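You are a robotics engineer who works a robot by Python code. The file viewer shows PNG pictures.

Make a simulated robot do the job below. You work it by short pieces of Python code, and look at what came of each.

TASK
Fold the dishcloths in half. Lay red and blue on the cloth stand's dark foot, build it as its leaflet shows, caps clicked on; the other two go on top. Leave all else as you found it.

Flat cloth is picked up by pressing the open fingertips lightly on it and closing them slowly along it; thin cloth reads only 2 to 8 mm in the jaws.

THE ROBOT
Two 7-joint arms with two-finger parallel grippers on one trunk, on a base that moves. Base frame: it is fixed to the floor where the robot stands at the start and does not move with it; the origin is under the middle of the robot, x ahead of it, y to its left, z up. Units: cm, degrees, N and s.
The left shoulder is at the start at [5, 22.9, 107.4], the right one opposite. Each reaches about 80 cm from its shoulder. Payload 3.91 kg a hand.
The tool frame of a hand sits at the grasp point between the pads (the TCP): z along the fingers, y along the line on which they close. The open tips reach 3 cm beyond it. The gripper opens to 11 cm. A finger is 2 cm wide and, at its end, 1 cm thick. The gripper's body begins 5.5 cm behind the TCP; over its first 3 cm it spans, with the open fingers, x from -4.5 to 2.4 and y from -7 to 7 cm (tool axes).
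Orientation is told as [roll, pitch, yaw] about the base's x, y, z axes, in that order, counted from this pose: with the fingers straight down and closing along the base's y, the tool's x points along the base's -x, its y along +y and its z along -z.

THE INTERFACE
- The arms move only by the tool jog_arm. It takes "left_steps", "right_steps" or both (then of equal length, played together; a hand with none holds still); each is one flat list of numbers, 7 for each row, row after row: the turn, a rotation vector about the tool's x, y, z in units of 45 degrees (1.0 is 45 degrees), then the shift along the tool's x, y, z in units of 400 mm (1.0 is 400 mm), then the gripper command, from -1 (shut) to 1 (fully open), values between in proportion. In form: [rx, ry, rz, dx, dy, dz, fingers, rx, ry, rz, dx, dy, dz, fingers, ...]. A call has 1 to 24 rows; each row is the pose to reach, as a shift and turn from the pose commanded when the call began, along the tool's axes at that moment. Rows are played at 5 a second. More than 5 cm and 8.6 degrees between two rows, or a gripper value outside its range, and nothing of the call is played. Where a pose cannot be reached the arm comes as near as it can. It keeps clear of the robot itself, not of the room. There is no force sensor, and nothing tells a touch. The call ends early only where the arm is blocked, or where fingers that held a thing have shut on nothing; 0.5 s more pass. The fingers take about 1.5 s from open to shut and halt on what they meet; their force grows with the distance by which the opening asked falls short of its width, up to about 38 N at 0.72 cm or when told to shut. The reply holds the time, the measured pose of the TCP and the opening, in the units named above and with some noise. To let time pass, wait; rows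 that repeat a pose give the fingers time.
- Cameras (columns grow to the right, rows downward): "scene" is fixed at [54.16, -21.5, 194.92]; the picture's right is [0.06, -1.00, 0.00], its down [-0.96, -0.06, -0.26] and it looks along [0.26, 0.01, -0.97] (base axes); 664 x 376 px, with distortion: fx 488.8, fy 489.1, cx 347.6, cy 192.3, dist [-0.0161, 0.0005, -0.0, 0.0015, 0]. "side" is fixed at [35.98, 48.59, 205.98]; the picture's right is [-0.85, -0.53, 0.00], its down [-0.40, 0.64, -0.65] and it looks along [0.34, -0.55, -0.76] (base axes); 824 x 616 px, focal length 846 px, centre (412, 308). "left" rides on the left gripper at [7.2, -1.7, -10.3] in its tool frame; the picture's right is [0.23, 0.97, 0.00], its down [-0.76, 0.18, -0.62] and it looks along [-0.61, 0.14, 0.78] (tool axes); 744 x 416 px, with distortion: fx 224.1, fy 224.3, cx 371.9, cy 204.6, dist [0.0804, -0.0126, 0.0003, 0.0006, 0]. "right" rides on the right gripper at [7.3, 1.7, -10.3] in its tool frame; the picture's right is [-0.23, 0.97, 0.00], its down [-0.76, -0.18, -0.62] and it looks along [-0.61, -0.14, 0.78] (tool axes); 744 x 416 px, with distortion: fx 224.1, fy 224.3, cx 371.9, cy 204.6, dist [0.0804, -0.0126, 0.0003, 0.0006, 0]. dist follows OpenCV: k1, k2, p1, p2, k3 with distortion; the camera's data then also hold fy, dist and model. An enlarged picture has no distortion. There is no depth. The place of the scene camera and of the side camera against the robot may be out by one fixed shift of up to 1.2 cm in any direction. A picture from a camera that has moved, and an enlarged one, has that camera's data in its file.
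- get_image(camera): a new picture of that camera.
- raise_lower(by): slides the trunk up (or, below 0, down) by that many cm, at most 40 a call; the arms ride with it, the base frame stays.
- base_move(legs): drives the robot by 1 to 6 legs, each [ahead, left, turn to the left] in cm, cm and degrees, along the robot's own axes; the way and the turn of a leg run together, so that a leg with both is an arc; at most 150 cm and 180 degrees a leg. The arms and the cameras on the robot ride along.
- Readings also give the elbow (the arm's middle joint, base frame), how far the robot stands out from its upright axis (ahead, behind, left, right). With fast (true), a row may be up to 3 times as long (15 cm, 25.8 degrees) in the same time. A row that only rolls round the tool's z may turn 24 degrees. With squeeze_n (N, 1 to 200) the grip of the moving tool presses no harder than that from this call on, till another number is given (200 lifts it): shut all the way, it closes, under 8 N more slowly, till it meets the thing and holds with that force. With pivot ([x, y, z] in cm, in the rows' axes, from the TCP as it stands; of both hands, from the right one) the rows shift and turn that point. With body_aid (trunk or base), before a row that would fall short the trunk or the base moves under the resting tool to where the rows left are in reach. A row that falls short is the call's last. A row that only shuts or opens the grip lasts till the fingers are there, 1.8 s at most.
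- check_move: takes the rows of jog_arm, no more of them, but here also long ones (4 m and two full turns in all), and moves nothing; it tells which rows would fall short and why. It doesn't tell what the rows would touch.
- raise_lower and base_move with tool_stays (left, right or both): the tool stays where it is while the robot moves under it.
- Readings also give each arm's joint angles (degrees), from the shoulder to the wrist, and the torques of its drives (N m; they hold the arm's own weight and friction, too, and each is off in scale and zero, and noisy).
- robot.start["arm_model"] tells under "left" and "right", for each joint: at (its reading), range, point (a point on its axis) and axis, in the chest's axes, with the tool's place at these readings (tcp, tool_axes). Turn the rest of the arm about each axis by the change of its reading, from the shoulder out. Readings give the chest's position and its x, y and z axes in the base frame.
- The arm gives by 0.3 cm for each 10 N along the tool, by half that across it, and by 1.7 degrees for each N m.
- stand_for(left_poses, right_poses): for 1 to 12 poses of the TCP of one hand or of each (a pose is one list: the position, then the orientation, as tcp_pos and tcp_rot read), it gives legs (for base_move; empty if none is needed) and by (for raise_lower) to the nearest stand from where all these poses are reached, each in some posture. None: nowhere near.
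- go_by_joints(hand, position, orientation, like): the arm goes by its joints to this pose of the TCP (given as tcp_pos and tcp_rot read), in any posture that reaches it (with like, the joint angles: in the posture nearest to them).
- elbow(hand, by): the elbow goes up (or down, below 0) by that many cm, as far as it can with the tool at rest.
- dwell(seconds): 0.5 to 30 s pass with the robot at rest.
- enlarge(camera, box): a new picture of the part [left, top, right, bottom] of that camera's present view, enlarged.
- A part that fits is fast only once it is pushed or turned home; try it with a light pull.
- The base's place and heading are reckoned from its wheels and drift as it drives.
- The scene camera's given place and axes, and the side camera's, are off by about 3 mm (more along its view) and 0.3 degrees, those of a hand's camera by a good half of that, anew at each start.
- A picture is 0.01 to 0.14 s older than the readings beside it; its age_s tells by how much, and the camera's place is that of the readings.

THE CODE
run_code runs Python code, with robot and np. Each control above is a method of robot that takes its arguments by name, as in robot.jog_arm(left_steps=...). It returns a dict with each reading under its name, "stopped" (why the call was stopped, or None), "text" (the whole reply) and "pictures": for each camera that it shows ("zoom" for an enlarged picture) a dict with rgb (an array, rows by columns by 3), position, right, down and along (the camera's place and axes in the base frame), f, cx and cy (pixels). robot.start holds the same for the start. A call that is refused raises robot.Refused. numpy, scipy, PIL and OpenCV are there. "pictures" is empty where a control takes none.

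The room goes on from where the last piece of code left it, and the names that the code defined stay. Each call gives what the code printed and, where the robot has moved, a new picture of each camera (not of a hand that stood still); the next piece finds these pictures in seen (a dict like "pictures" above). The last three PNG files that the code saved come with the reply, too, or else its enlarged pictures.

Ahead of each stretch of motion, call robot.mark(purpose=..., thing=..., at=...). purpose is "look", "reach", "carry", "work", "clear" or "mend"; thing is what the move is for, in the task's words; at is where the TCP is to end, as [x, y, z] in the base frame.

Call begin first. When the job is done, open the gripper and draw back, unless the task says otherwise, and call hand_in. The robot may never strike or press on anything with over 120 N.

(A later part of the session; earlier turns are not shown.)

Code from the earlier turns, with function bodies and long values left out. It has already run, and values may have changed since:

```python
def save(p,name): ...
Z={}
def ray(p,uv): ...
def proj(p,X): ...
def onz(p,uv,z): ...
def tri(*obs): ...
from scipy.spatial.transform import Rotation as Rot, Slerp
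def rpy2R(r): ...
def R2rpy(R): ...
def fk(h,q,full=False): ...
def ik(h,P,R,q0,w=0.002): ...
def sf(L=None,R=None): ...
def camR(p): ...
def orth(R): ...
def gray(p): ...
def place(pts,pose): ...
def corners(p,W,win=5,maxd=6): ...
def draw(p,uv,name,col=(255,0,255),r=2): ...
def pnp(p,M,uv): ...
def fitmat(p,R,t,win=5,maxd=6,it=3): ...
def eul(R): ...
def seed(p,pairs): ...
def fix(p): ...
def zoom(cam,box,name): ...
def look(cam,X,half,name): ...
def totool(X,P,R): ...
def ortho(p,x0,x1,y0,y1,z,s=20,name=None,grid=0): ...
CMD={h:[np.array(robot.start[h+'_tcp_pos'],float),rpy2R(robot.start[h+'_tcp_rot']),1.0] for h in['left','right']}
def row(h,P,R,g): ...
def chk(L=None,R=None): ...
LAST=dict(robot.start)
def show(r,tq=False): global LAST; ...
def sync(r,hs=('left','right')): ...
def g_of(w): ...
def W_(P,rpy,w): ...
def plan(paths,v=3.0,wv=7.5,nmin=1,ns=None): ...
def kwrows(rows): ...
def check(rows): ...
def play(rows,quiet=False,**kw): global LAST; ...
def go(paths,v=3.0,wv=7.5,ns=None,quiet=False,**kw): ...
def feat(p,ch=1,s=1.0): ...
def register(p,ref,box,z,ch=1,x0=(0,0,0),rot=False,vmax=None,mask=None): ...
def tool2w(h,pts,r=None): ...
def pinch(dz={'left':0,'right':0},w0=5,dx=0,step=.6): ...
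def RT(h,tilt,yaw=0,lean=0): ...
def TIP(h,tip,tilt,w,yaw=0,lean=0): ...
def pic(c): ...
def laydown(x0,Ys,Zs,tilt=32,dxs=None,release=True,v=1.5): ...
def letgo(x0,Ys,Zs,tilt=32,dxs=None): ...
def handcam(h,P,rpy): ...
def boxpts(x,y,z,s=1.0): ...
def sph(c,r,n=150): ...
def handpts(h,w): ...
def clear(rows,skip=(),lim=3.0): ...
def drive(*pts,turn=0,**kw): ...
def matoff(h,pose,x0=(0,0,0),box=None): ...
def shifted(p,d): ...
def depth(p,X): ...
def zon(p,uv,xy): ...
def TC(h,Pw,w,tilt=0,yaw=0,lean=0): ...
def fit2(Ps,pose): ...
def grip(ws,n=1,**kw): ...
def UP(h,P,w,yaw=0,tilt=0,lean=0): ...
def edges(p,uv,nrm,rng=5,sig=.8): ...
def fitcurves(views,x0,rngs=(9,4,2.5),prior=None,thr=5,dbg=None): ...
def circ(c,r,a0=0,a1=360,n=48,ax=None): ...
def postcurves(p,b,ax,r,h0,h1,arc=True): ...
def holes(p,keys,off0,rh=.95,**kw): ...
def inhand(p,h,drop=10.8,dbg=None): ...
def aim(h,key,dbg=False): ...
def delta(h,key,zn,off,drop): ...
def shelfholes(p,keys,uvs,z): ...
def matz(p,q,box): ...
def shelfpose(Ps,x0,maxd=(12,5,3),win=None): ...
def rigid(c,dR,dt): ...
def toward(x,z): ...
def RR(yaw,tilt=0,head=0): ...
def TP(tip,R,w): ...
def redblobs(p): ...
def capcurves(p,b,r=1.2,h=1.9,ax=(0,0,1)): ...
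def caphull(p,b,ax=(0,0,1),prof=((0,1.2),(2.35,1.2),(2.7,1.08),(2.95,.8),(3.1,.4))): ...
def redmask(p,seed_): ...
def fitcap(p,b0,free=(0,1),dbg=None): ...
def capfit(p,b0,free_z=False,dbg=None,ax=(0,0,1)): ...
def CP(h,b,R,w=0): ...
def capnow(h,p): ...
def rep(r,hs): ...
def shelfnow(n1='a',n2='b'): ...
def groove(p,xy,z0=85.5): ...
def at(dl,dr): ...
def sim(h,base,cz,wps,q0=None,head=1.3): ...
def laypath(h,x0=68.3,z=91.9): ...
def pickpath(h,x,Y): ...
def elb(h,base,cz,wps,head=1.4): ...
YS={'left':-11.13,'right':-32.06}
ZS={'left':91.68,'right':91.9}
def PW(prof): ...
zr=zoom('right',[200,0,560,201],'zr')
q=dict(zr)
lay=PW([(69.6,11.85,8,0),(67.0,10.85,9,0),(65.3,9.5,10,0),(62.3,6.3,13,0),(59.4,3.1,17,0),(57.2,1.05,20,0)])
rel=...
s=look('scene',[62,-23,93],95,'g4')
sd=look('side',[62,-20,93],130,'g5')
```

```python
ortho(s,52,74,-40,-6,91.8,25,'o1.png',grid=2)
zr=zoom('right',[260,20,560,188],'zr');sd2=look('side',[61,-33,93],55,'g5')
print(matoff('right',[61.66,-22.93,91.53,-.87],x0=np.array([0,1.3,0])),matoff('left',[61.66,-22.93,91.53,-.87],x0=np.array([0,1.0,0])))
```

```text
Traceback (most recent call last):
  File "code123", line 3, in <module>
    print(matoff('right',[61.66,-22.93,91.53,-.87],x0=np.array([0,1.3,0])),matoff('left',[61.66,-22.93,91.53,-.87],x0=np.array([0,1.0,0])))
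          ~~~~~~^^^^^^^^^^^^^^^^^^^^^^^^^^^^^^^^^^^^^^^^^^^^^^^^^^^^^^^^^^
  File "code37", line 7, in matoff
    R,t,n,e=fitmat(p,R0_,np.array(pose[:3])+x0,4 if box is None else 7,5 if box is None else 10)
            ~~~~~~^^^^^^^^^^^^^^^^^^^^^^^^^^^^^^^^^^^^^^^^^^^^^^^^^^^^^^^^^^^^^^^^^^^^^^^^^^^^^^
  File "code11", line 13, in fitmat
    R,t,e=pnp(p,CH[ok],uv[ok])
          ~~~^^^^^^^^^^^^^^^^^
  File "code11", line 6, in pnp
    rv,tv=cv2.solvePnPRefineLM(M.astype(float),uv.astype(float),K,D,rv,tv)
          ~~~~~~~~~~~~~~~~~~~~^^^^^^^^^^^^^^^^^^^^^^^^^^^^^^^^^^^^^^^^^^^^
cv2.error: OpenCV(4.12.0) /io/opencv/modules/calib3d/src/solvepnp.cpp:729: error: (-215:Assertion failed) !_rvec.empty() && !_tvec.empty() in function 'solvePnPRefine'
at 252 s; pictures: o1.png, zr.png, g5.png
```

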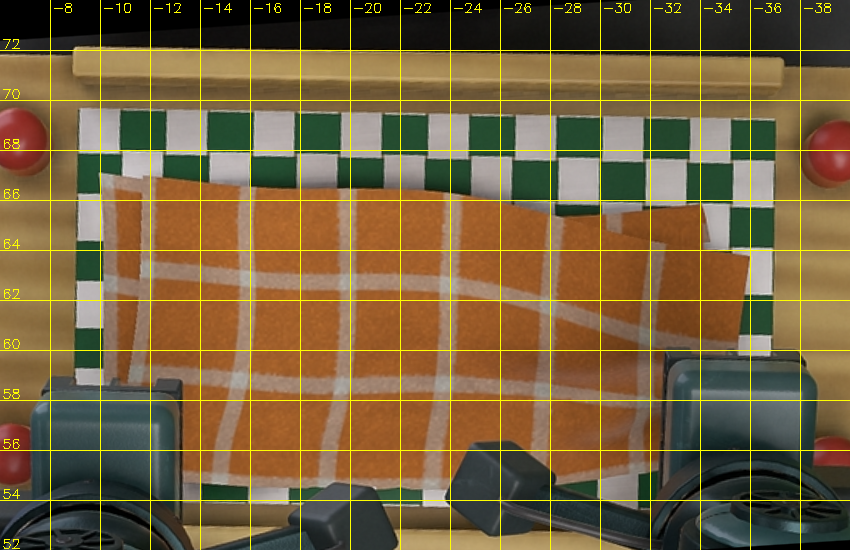

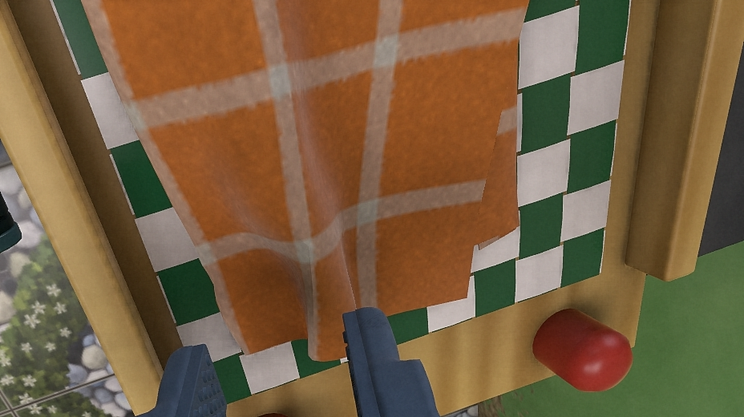

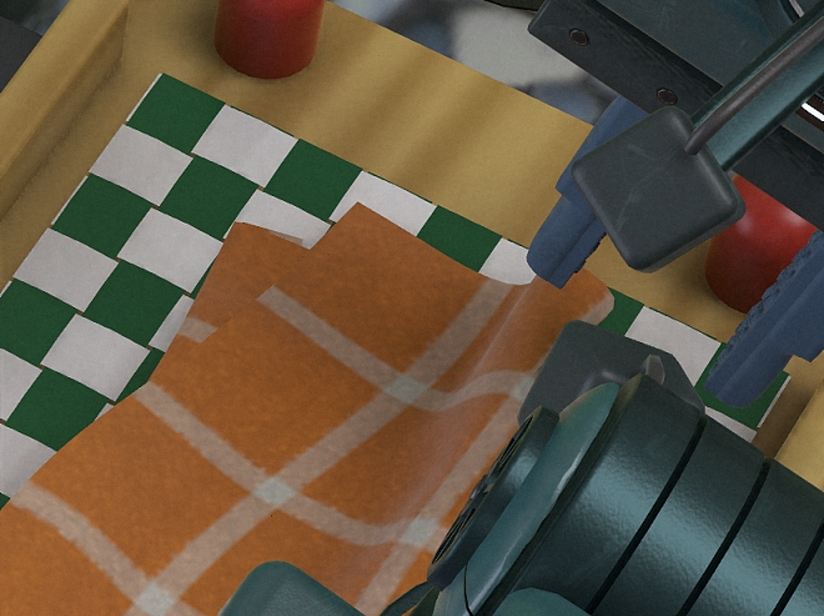

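```python
q=dict(zr);q['position']=np.array(zr['position'])-np.array([0.0,1.32,-.14])
print('far cross',tri((q,(368,212)),(sd2,(408,387))))
print('crest cross',tri((q,(300,247)),(sd2,(518,385))))
print('top corner',tri((q,(467,297)),(sd2,(358,203)),(s,(551,174))))
print('bot corner',tri((q,(518,230)),(sd2,(236,223)),(s,(521,137))))
print('cross2 far',tri((q,(386,50)),(sd2,(272,490))),'near',tri((q,(281,78)),(sd2,(420,532))))
for uv in[(247,353),(203,250),(135,113),(290,343),(310,355)]: print(uv,[onz(q,uv,z).round(1) for z in(91.8,92.6,93.4)])
ortho(q,52,70,-39,-25,92,40,'o2.png',grid=1);None
```

```text
far cross (array([ 60.69, -31.33,  92.99]), [0.53, 0.53])
crest cross (array([ 58.29, -31.37,  94.44]), [0.39, 0.39])
top corner (array([ 63.83, -35.51,  92.71]), [0.57, 0.46, 0.37])
bot corner (array([ 65.84, -33.73,  92.62]), [0.46, 0.45, 0.32])
cross2 far (array([ 62.04, -27.69,  92.41]), [0.46, 0.46]) near (array([ 58.77, -27.6 ,  93.39]), [0.54, 0.54])
(247, 353) [array([ 56.7, -35.3,  91.8]), array([ 56.6, -34.9,  92.6]), array([ 56.5, -34.4,  93.4])]
(203, 250) [array([ 56.3, -31.5,  91.8]), array([ 56.2, -31.3,  92.6]), array([ 56.2, -31. ,  93.4])]
(135, 113) [array([ 55.7, -27.6,  91.8]), array([ 55.7, -27.5,  92.6]), array([ 55.6, -27.5,  93.4])]
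(290, 343) [array([ 58.2, -35.4,  91.8]), array([ 58.1, -35. ,  92.6]), array([ 58. , -34.6,  93.4])]
(310, 355) [array([ 58.8, -36.1,  91.8]), array([ 58.7, -35.7,  92.6]), array([ 58.5, -35.2,  93.4])]
at 252 s; pictures: o2.png
```

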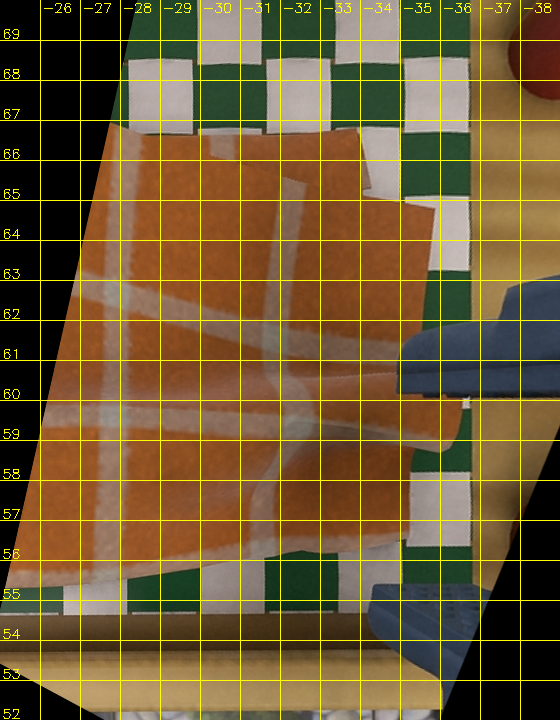

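```python
mref=Z['a'] # empty shelf seen from the scene camera
pr=zoom('right',[250,0,570,179],'zr');pl=zoom('left',[170,0,490,179],'zl')
mR=lambda W:((W[:,0]>66.6)|((W[:,1]<-36.1)&(W[:,0]>61.5)))
mL=lambda W:((W[:,0]>67.4)|((W[:,1]>-9.8)&(W[:,0]>61)))
dR=register(pr,mref,(61,70.2,-38,-24),91.53,0,x0=(1.0,1.3,0),mask=mR);dL=register(pl,mref,(61,70.2,-22,-8),91.53,0,x0=(.7,1.0,0),mask=mL);print(dR,dL)
ortho(shifted(pr,dR[0][:3]),52,72,-41,-23,91.53,35,'o1.png',grid=1);ortho(shifted(pl,dL[0][:3]),52,72,-23,-5,91.53,35,'o2.png',grid=1);ortho(mref,52,72,-41,-5,91.53,25,'o3.png',grid=1)
```

```text
(array([1.08, 1.42, 0.02, 0.  , 0.  , 0.  ]), 0.25485529540953855) (array([0.86, 1.13, 0.01, 0.  , 0.  , 0.  ]), 0.2993555926781231)
at 252 s; pictures: o1.png, o2.png, o3.png
```

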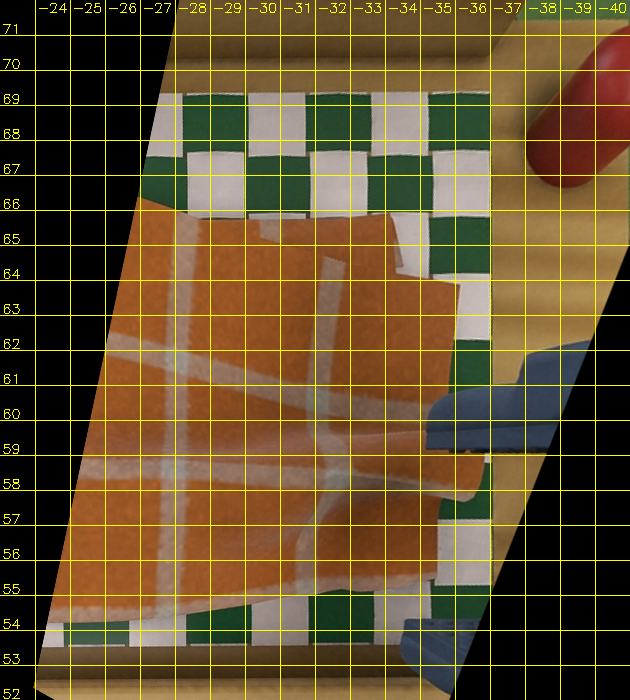

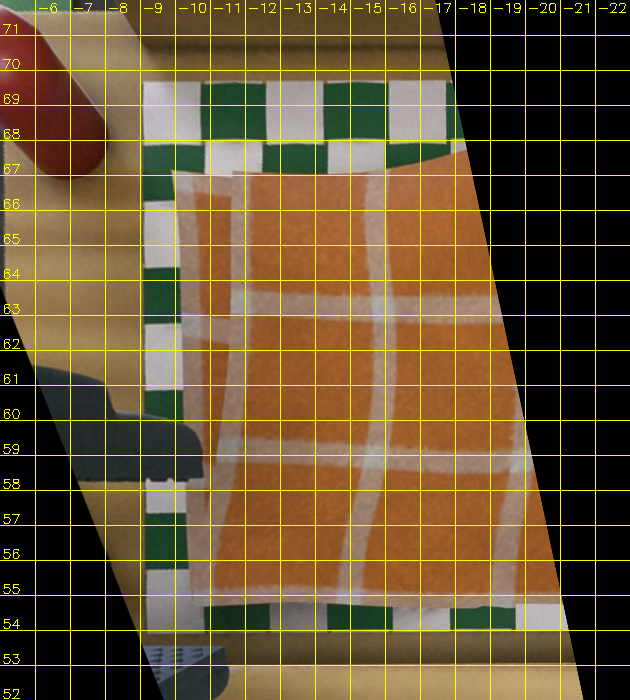

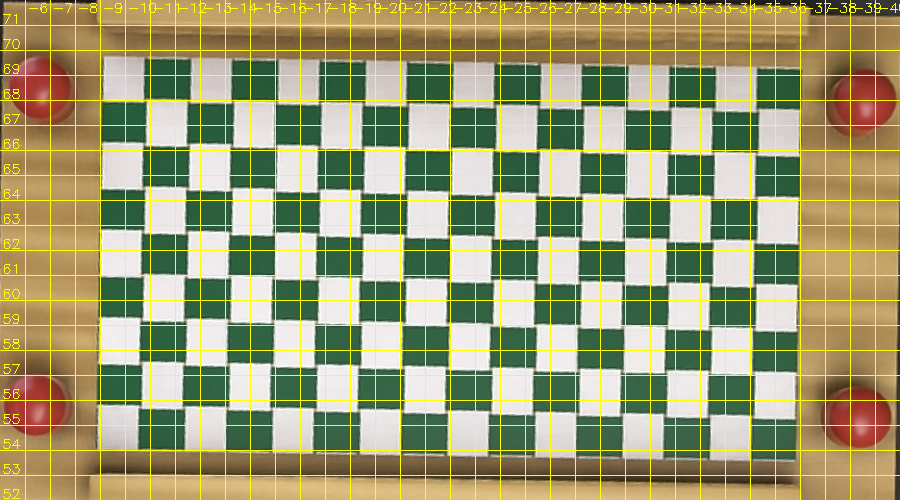

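```python
q=shifted(Z['zr'],dR[0][:3]);oR=np.array([1.08,1.42]);a=np.radians(14);u=np.array([np.cos(a),np.sin(a)])
near=np.array([56.5,-33.9])+oR   # inner face of the near finger
def spread(w,z): c=near+u*w/2;return TIP('right',[c[0],c[1],z],0,w,yaw=14)
rows=plan({'right':[spread(4.6,95.4),spread(4.6,92.05)]},ns=[3,4]);print(check(rows),clear(rows,skip=('top',)))
robot.mark(purpose='mend',thing='orange dishcloth',at=[float(v) for v in spread(4.6,92.05)[0].round(1)])
r=play(rows)
zr=zoom('right',[250,20,570,199],'zr')
```

```text
every row is in reach {'right:railN': np.float64(2.2)}
t 253.8 stopped None base [19.25, -19.57, 1.7] chest [19.37, -19.69, 107.63]
  left [55.13, -11.14, 99.15] [-15.2, 0.0, 89.9] w 3.37 err [ 0.01 -0.01 -0.03] elb [45.49, 17.82, 124.38] 
      q [128.4, 30.0, -107.8, 125.1, -76.4, 73.7, -1.5] tq [7.47, -0.4, 3.27, -2.45, -0.21, 0.09, 0.08]
  right [59.79, -31.9, 95.02] [0.2, 0.2, -75.9] w 4.62 err [-0.02  0.02 -0.03] elb [49.8, -60.39, 112.82] 
      q [102.1, 40.4, -92.1, 113.4, -79.4, 91.3, -29.6] tq [12.21, -1.48, 6.05, 0.35, 0.16, 0.05, -0.17]
at 254 s; pictures: scene, right, side, zr.png
```

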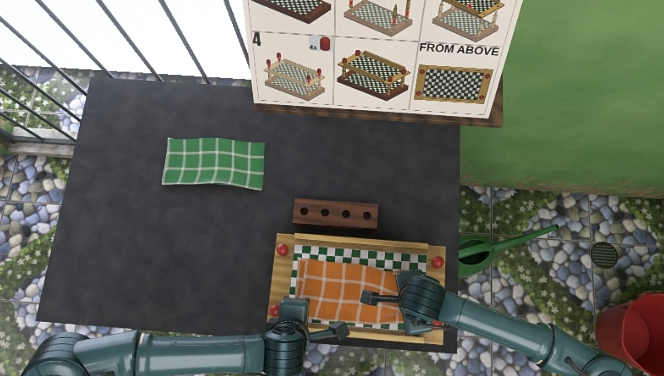

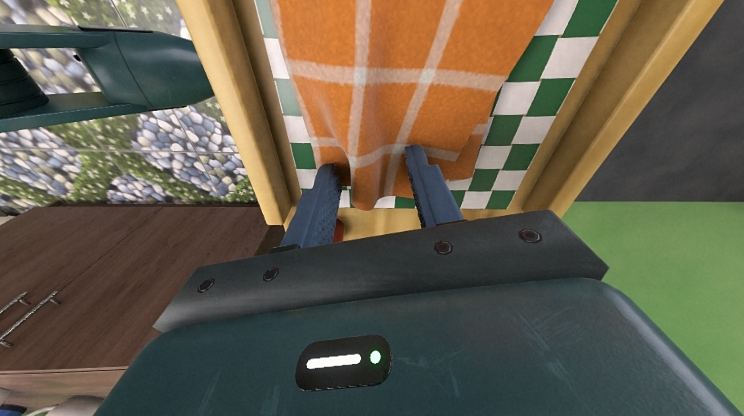

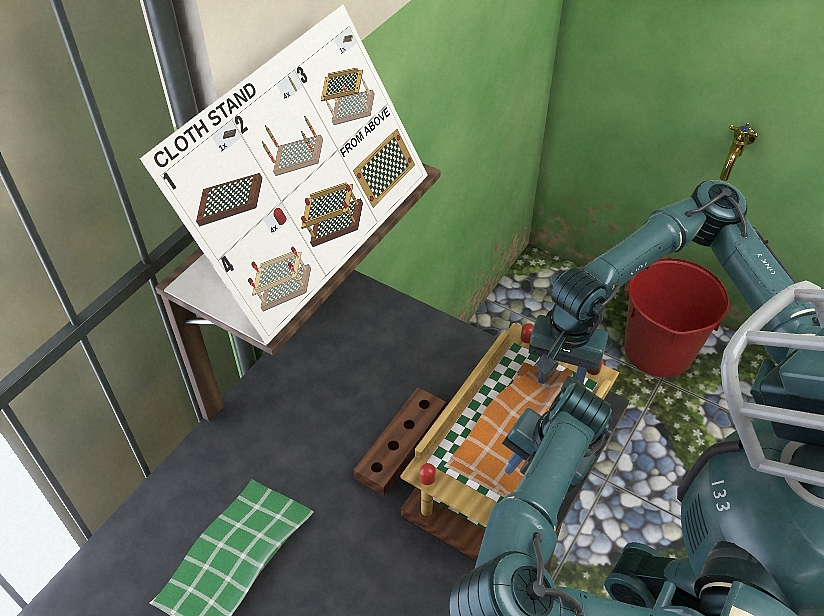

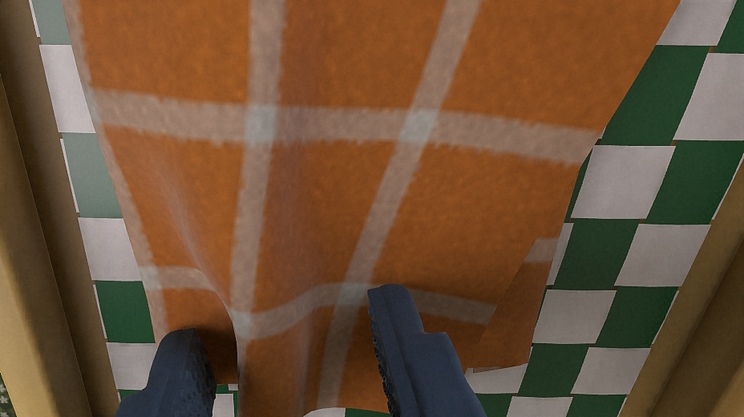

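```python
zc=91.72
r=go({'right':[spread(4.6,zc)]},ns=[2],quiet=True);e=r['right_tcp_pos'][2]-CMD['right'][0][2];print('err',round(e,2),r['right_joint torques'])
if e<.08:
    zc-=.2;r=go({'right':[spread(4.6,zc)]},ns=[1],quiet=True);e=r['right_tcp_pos'][2]-CMD['right'][0][2];print('err',round(e,2))
if e>=.08:
    r=play({'right':[spread(w,zc) for w in np.linspace(5.05,7.3,6)]})
zr=zoom('right',[250,20,570,199],'zr');s=look('scene',[62,-23,93],95,'g4');sd=look('side',[62,-23,93],110,'g5')
```

```text
err 0.23 [9.93, -2.07, 4.88, 0.41, 0.17, -0.05, -0.14]
t 256.1 stopped None base [19.25, -19.57, 1.7] chest [19.32, -19.68, 107.63]
  left [55.09, -11.12, 99.17] [-15.2, 0.0, 89.9] w 3.37 err [-0.03  0.01 -0.01] elb [45.5, 17.79, 124.39] 
      q [128.4, 30.0, -107.8, 125.2, -76.4, 73.7, -1.5] tq [7.65, -0.71, 3.27, -2.59, -0.13, 0.13, 0.08]
  right [61.08, -31.57, 94.96] [0.4, 0.3, -75.8] w 7.33 err [-0.04  0.03  0.24] elb [50.3, -59.81, 112.69] 
      q [101.6, 39.1, -92.1, 110.3, -79.9, 91.3, -31.4] tq [9.91, -1.95, 4.68, 0.34, -0.04, -0.11, -0.16]
at 256 s; pictures: scene, right, side, zr.png, g4.png, g5.png
```

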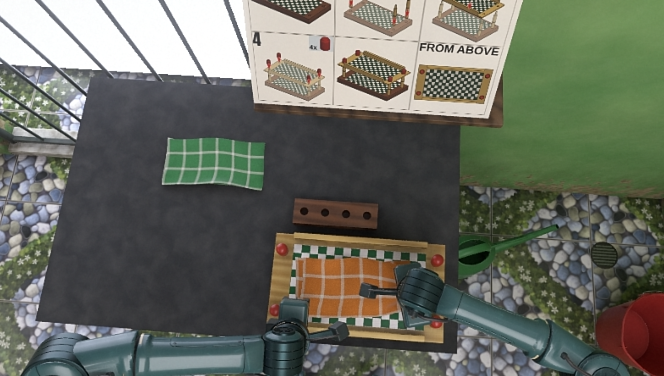

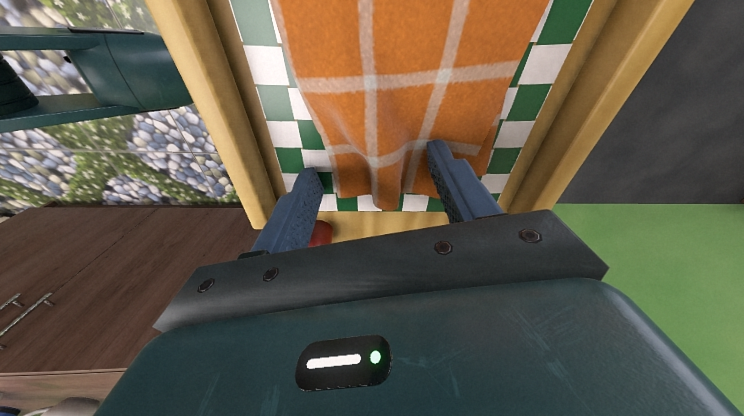

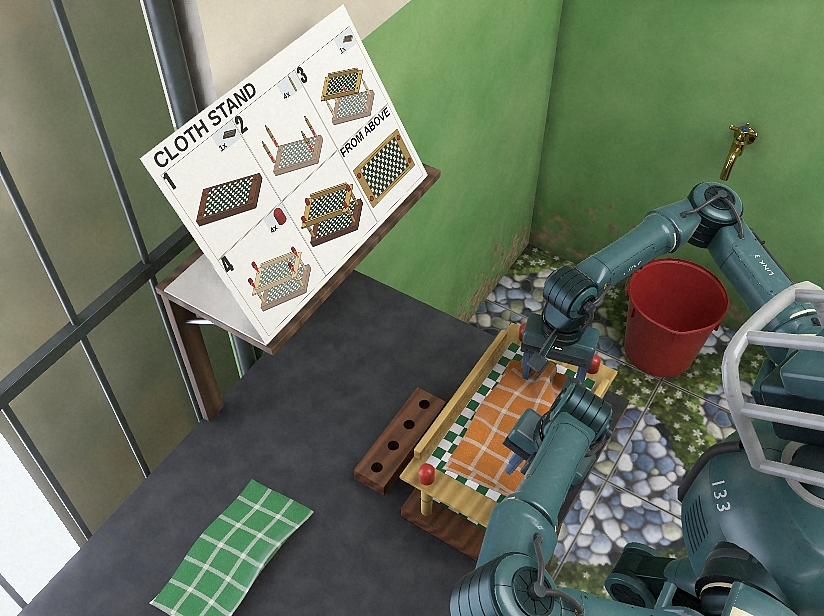

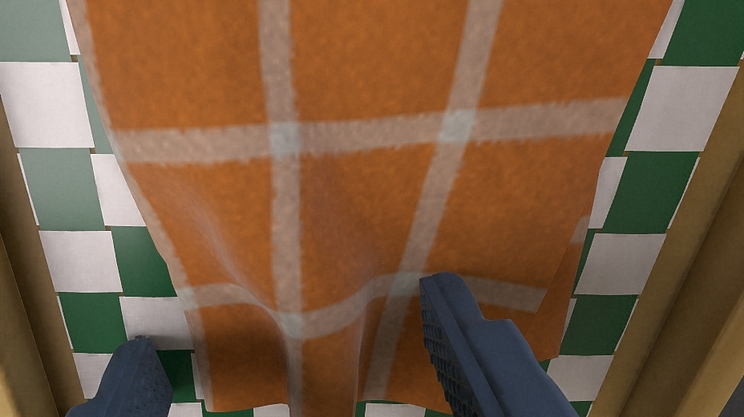

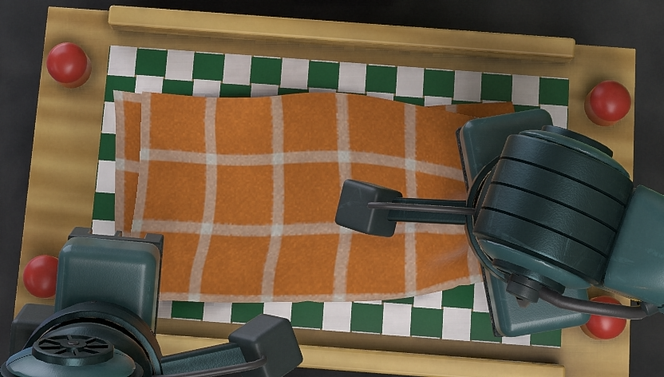

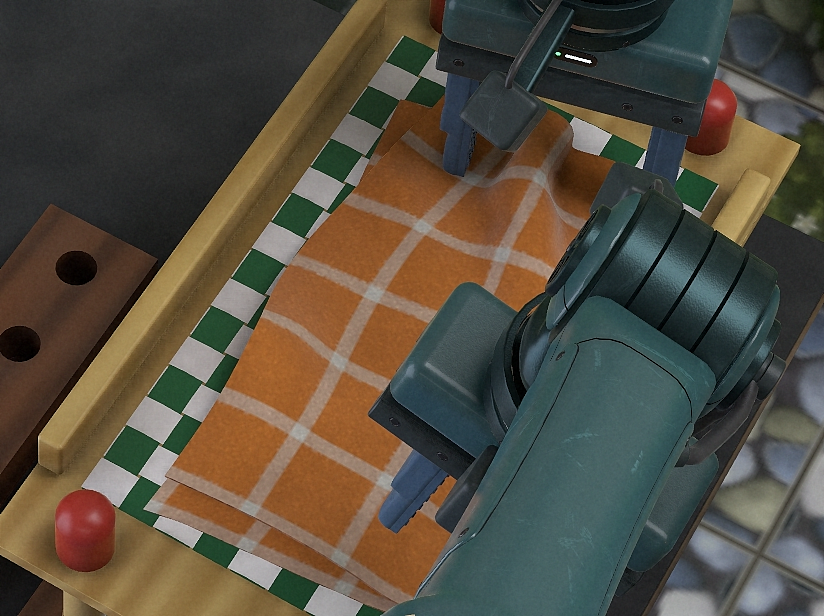

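```python
def STR(x,yedge,z,w=0):
    # x, yedge in the fixed frame: the lowest (right) edge of the shut fingertips; z told height of that edge
    return TIP('right',[x+oR[0],yedge+.98+oR[1],z+.21],0,w,lean=12)
c=near+u*7.3/2
rows=plan({'right':[TIP('right',[c[0],c[1],95.0],0,7.0,yaw=14),STR(65.0,-34.8,94.6)]},ns=[3,5]);print(check(rows),clear(rows,skip=('top',)))
robot.mark(purpose='mend',thing='orange dishcloth',at=[float(v) for v in STR(65,-34.8,94.6)[0].round(1)])
r=play(rows)
zr=zoom('right',[230,20,530,188],'zr');s=look('scene',[62,-23,93],95,'g4');sd=look('side',[63,-32,93],60,'g5')
```

```text
every row is in reach {'right:railN': np.float64(2.7)}
t 258.2 stopped None base [19.25, -19.58, 1.7] chest [19.37, -19.68, 107.57]
  left [55.13, -11.12, 99.16] [-15.2, 0.0, 89.9] w 3.37 err [ 0.01  0.01 -0.02] elb [45.5, 17.79, 124.39] 
      q [128.5, 30.0, -107.7, 125.1, -76.3, 73.8, -1.5] tq [7.46, -0.66, 3.19, -2.5, -0.16, 0.14, 0.05]
  right [66.13, -33.0, 97.72] [-0.1, 12.0, -90.0] w 0.0 err [ 0.05  0.02 -0.02] elb [49.11, -61.4, 112.32] 
      q [101.3, 42.8, -89.1, 99.6, -74.1, 86.7, -30.9] tq [12.98, -1.33, 7.13, 0.53, 0.26, -0.2, -0.13]
at 258 s; pictures: scene, right, side, zr.png, g4.png, g5.png
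```

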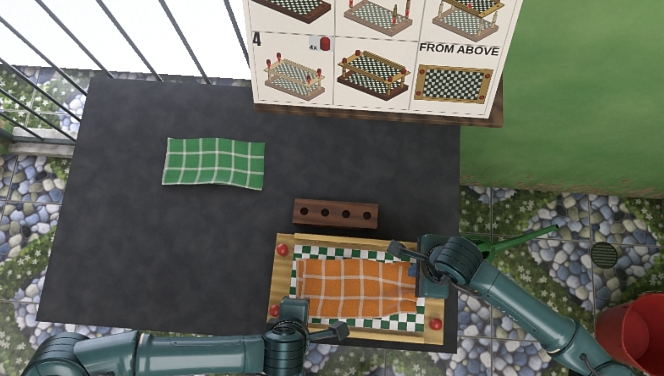

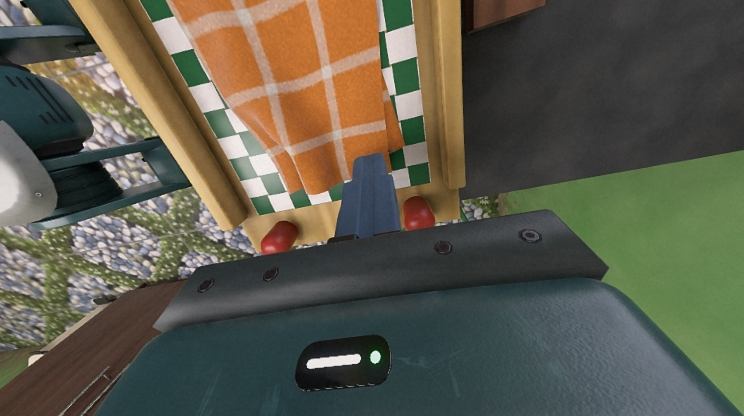

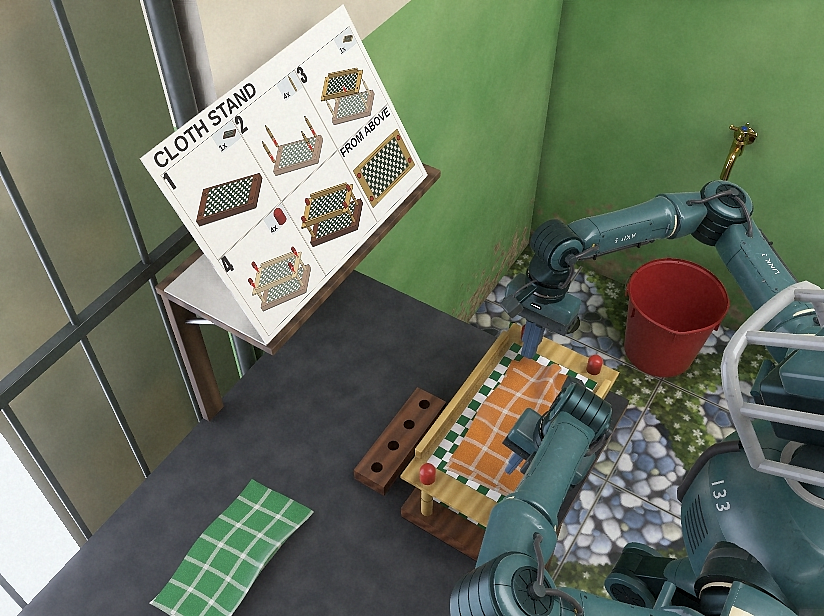

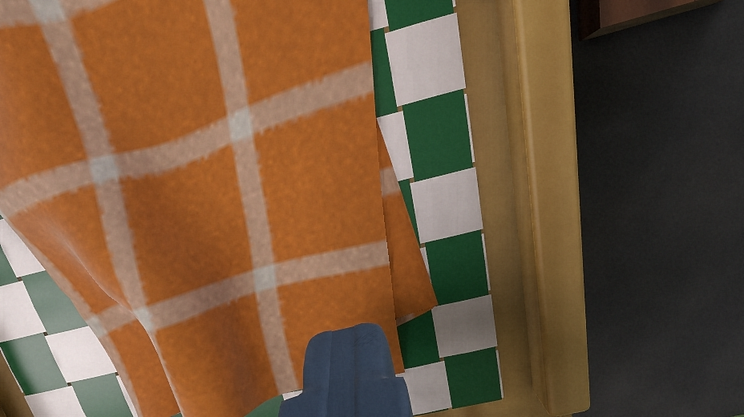

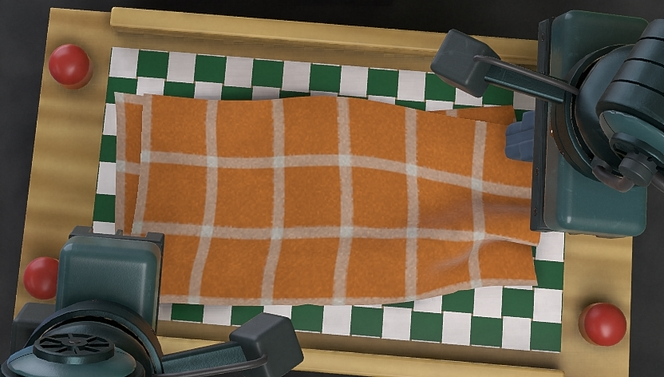

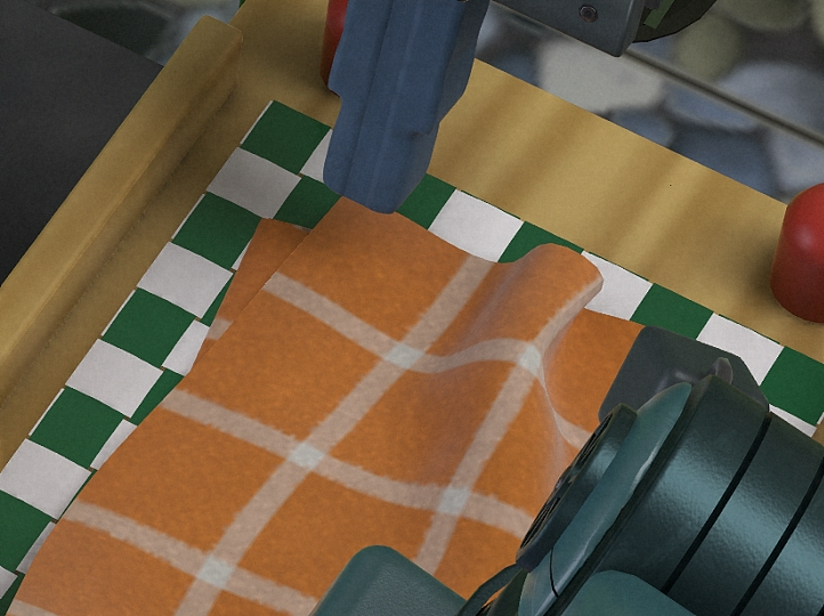

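```python
pr=zoom('right',[230,0,570,190],'zr2')
mR=lambda W:((W[:,0]>68.3)|(W[:,0]<55.5))
d=register(pr,mref,(53.5,70.2,-38,-24),91.53,0,x0=(1.08,1.42,0),mask=mR);print(d)
q=shifted(pr,d[0][:3]);ortho(q,54,72,-39,-25,91.75,40,'o1.png',grid=1);ortho(sd,54,72,-39,-25,91.75,40,'o2.png',grid=1);ortho(s,52,74,-40,-6,91.8,25,'o3.png',grid=2);None
```

```text
(array([0.88, 1.46, 0.  , 0.  , 0.  , 0.  ]), 0.7066842419828117)
at 258 s; pictures: o1.png, o2.png, o3.png
```

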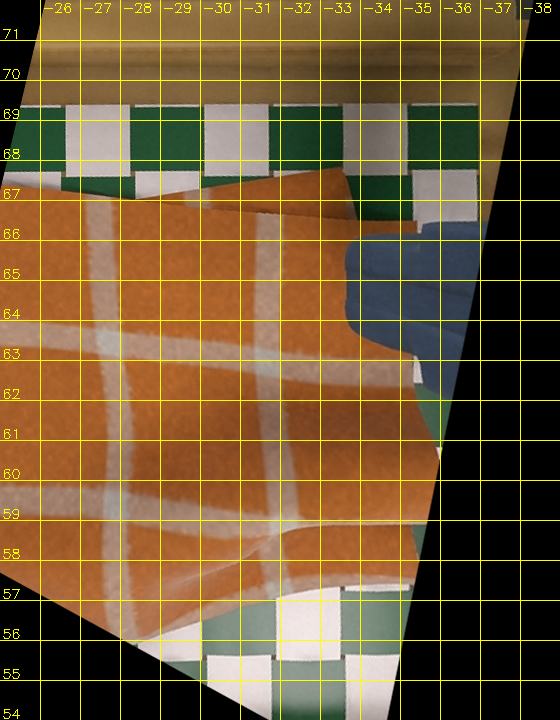

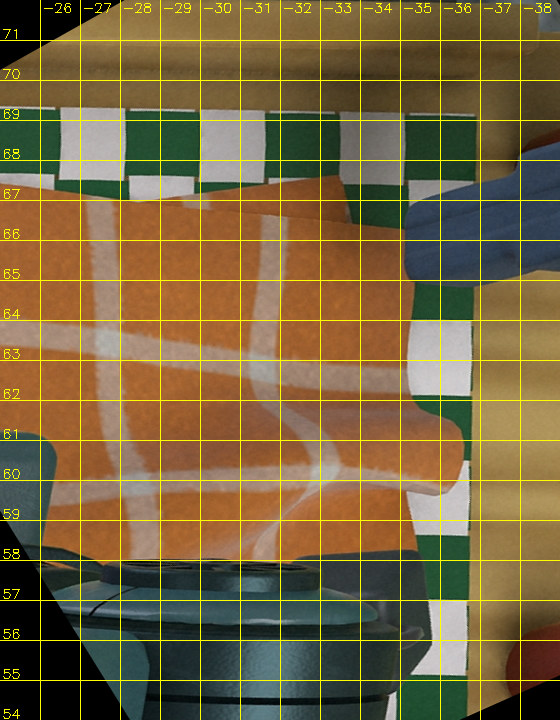

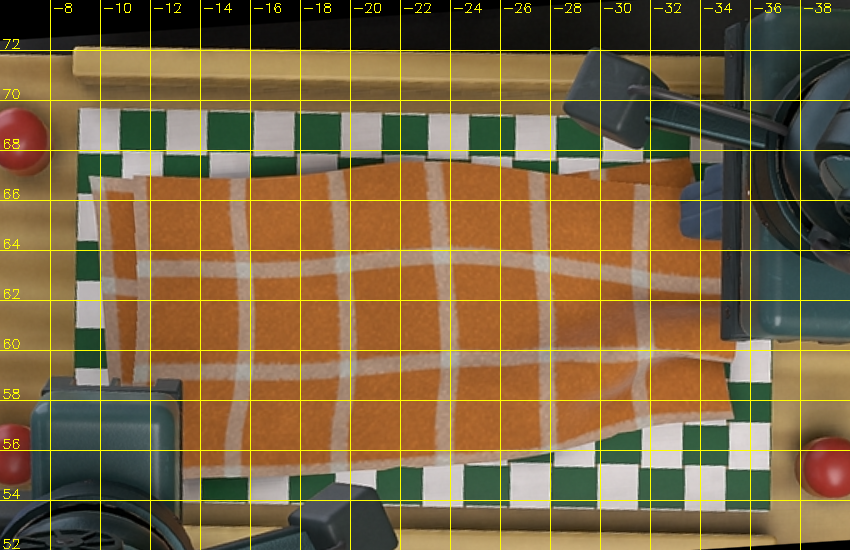

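```python
oR=np.array([.95,1.45]);zc=91.68
robot.mark(purpose='mend',thing='orange dishcloth',at=[float(v) for v in STR(66.9,-34.3,zc)[0].round(1)])
r=go({'right':[STR(65.0,-34.95,zc)]},ns=[4],quiet=True);e=r['right_tcp_pos'][2]-CMD['right'][0][2];print('err',round(e,2))
if e<.07:
    zc-=.18;r=go({'right':[STR(65.0,-34.95,zc)]},ns=[1],quiet=True);e=r['right_tcp_pos'][2]-CMD['right'][0][2];print('err',round(e,2))
zc=zc+max(0,e-.14)
r=go({'right':[STR(66.9,-34.3,zc)]},ns=[5])
s=look('scene',[62,-23,93],95,'g4');sd=look('side',[63,-32,93],60,'g5');ortho(s,52,74,-40,-6,91.8,25,'o3.png',grid=2);None
```

```text
err 0.2
t 260.6 stopped None base [19.25, -19.57, 1.7] chest [19.34, -19.69, 107.57]
  left [55.1, -11.13, 99.16] [-15.2, 0.0, 89.9] w 3.37 err [-0.02  0.   -0.02] elb [45.5, 17.79, 124.39] 
      q [128.5, 30.0, -107.7, 125.1, -76.3, 73.8, -1.5] tq [7.63, -0.6, 3.22, -2.43, -0.17, 0.09, 0.06]
  right [67.8, -32.52, 95.07] [-0.1, 12.1, -90.0] w 0.0 err [-0.05 -0.03  0.19] elb [50.01, -60.5, 111.01] 
      q [98.0, 40.8, -90.1, 96.2, -76.8, 84.3, -32.9] tq [11.73, -2.4, 5.85, 0.36, -0.08, -0.33, -0.12]
at 261 s; pictures: scene, right, side, g4.png, g5.png, o3.png
```

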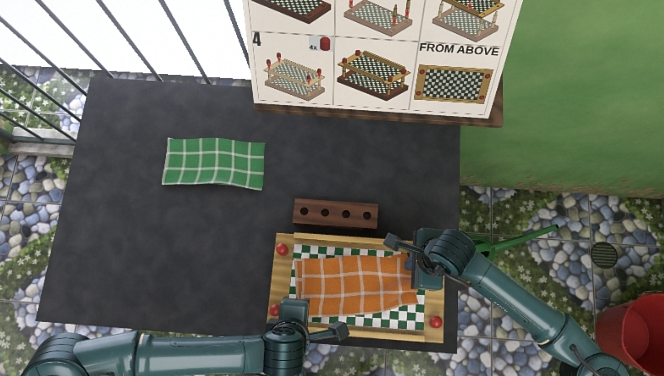

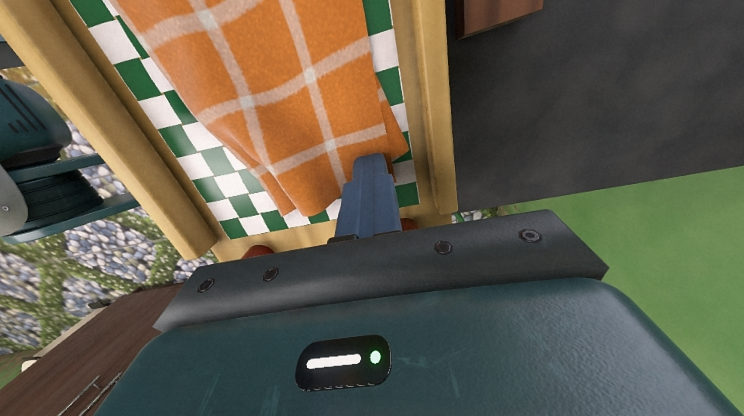

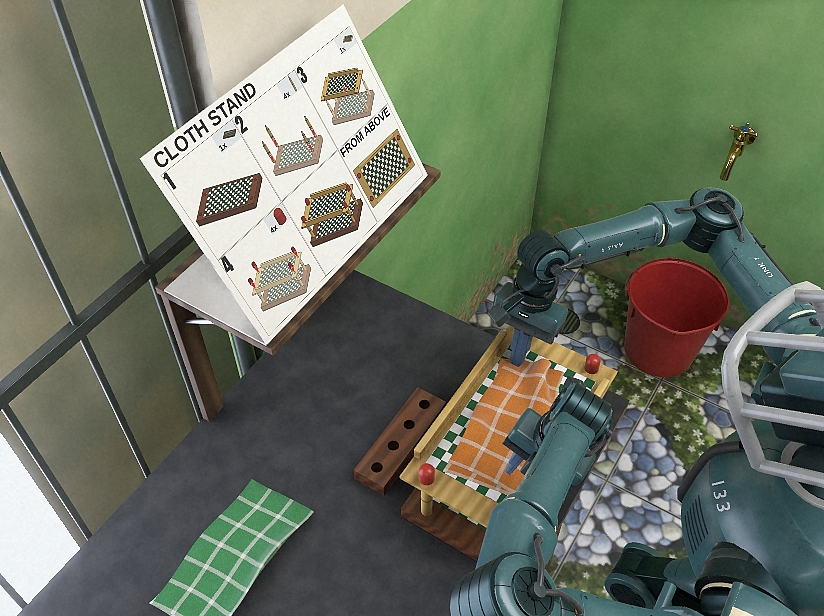

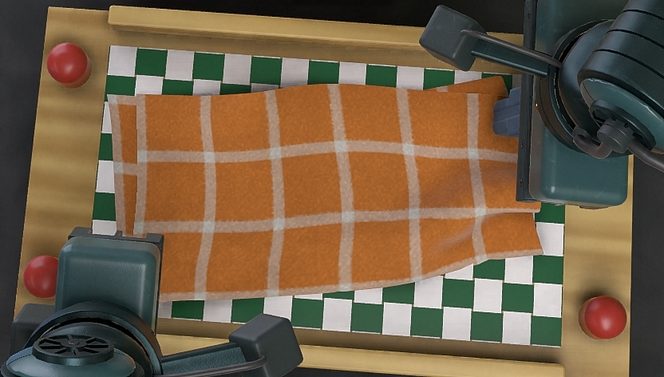

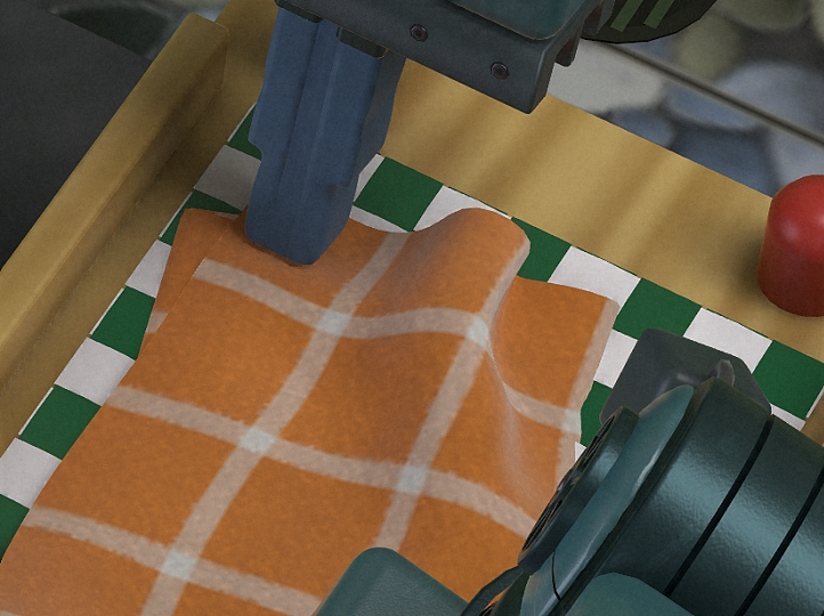

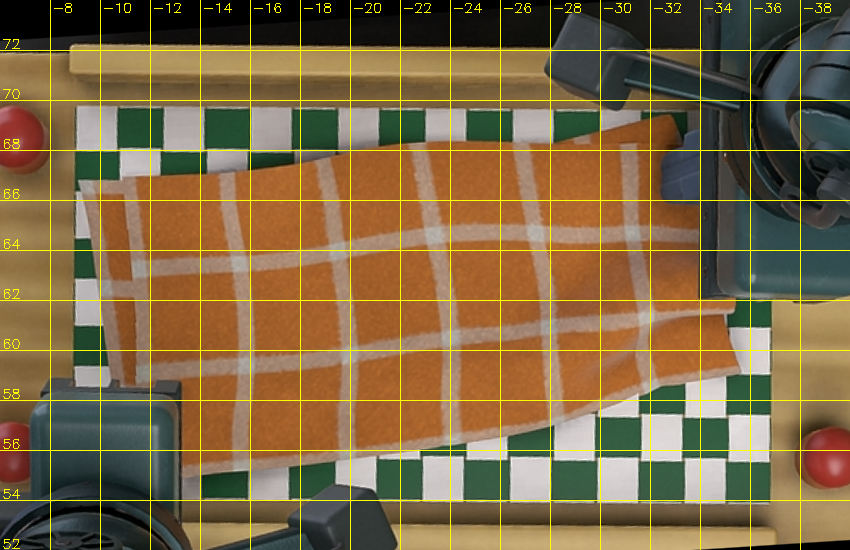

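```python
def ST2(w,z,tilt=-1.0,xf=66.2,ye=-34.45):
    return TIP('right',[xf-w/2+oR[0],ye+.98+oR[1],z+.21],tilt,w,lean=12)
rows=plan({'right':[STR(66.8,-34.35,94.6,.6),ST2(6.0,95.0),ST2(6.0,92.3),ST2(6.0,91.5)]},ns=[3,5,3,2]);print(check(rows),clear(rows,skip=('top',)))
robot.mark(purpose='mend',thing='orange dishcloth',at=[float(v) for v in ST2(6,91.5)[0].round(1)])
r=play(rows)
def rerr(h): return np.degrees(Rot.from_matrix(rpy2R(LAST[h+'_tcp_rot'])@CMD[h][1].T).as_rotvec()).round(2)
print('rot err',rerr('right'))
zr=zoom('right',[230,20,530,188],'zr');sd=look('side',[63,-32,93],60,'g5')
```

```text
every row is in reach {'right:railF': np.float64(2.2)}
t 263.5 stopped None base [19.25, -19.58, 1.7] chest [19.31, -19.68, 107.64]
  left [55.08, -11.12, 99.17] [-15.2, 0.0, 89.9] w 3.37 err [-0.04  0.01 -0.01] elb [45.5, 17.79, 124.39] 
      q [128.4, 30.0, -107.8, 125.2, -76.4, 73.7, -1.5] tq [7.2, -1.01, 3.17, -2.24, -0.26, 0.07, 0.09]
  right [64.22, -32.63, 95.06] [-0.6, 12.0, -90.2] w 5.97 err [0.02 0.01 0.42] elb [48.81, -62.12, 111.2] 
      q [98.8, 44.5, -90.4, 104.9, -76.3, 83.6, -27.7] tq [8.92, -1.9, 4.0, 0.77, 0.18, 0.06, -0.08]
rot err [ 0.   -0.41 -0.08]
at 263 s; pictures: scene, right, side, zr.png, g5.png
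```

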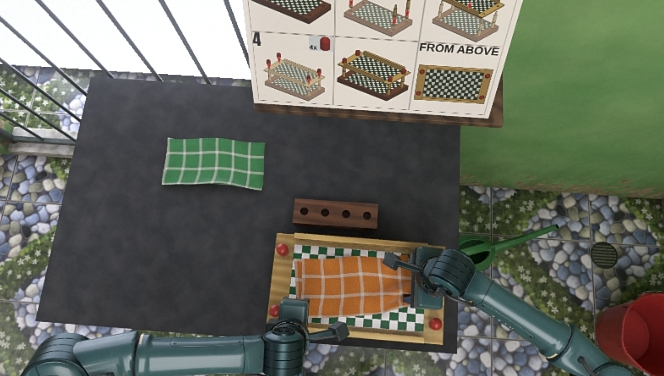

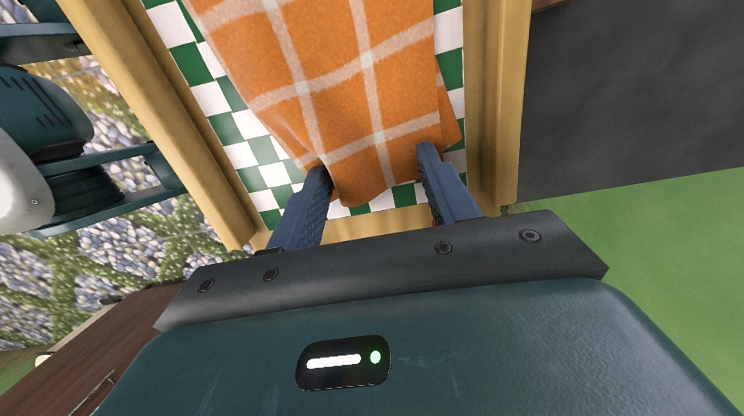

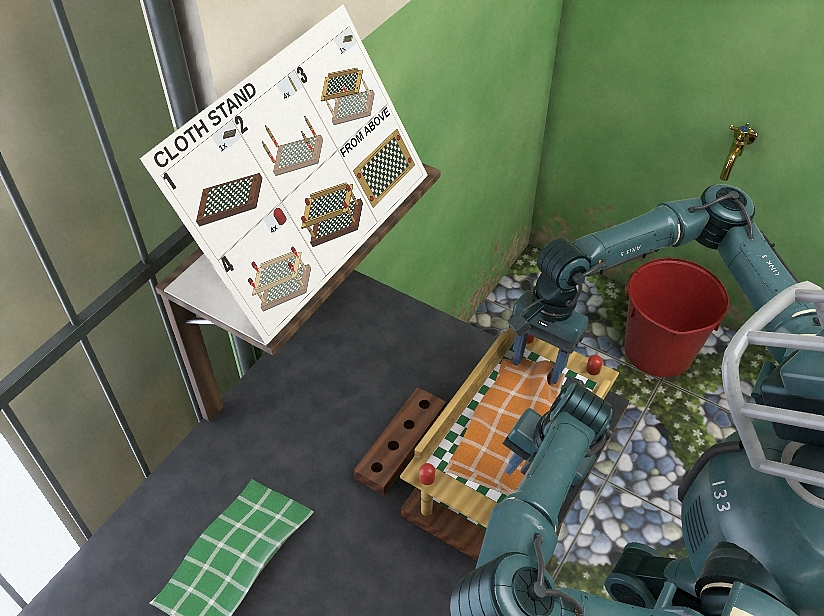

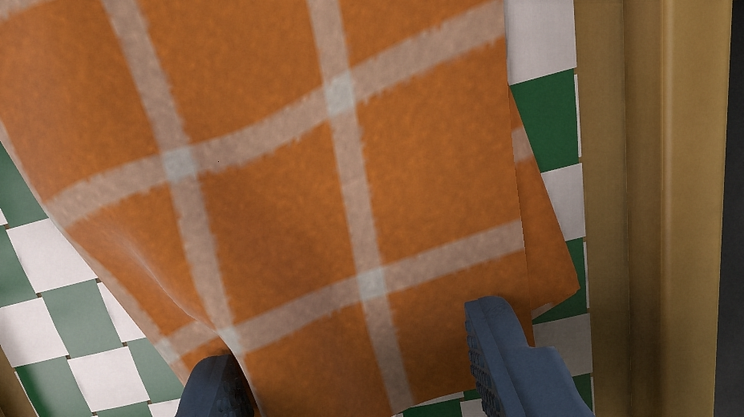

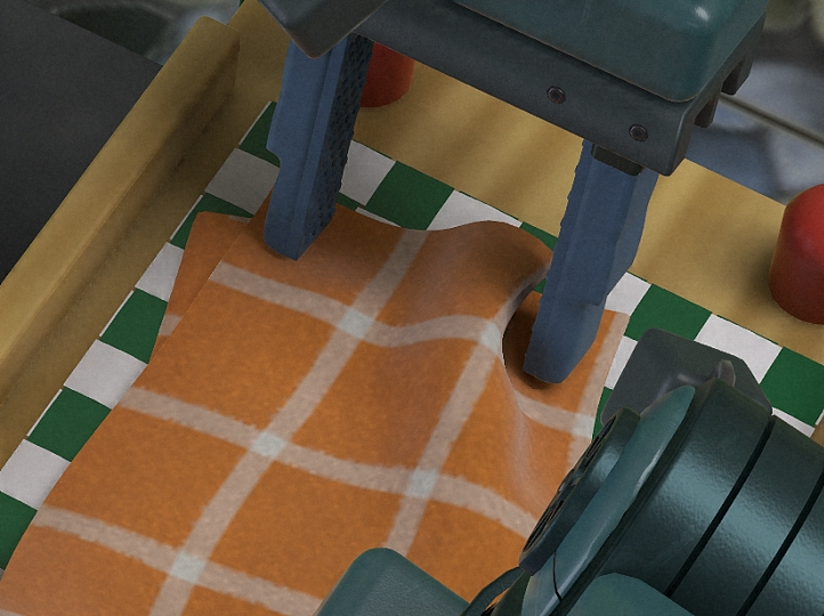

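```python
robot.mark(purpose='mend',thing='orange dishcloth',at=[float(v) for v in ST2(9.1,91.5)[0].round(1)])
r=play({'right':[ST2(w,91.5,tilt=-.45) for w in [6.0,6.5,7.0,7.5,8.0,8.5,9.0]]});print('rot err',rerr('right'))
zr=zoom('right',[210,20,550,210],'zr');sd=look('side',[63,-32,93],60,'g5');s=look('scene',[62,-23,93],95,'g4')
```

```text
t 265.1 stopped None base [19.25, -19.57, 1.7] chest [19.34, -19.68, 107.61]
  left [55.1, -11.13, 99.16] [-15.2, 0.0, 89.9] w 3.37 err [-0.02  0.   -0.02] elb [45.5, 17.79, 124.39] 
      q [128.4, 30.0, -107.8, 125.2, -76.4, 73.8, -1.5] tq [7.65, -0.61, 3.37, -2.61, -0.14, 0.16, 0.06]
  right [62.79, -32.63, 95.05] [-0.2, 12.3, -90.2] w 8.94 err [0.12 0.01 0.41] elb [48.19, -62.81, 111.19] 
      q [98.9, 46.1, -90.0, 108.7, -76.5, 83.1, -25.6] tq [9.04, -1.83, 4.31, 1.42, 0.46, 0.19, -0.08]
rot err [ 0.3  -0.26 -0.16]
at 265 s; pictures: scene, right, side, zr.png, g5.png, g4.png
```

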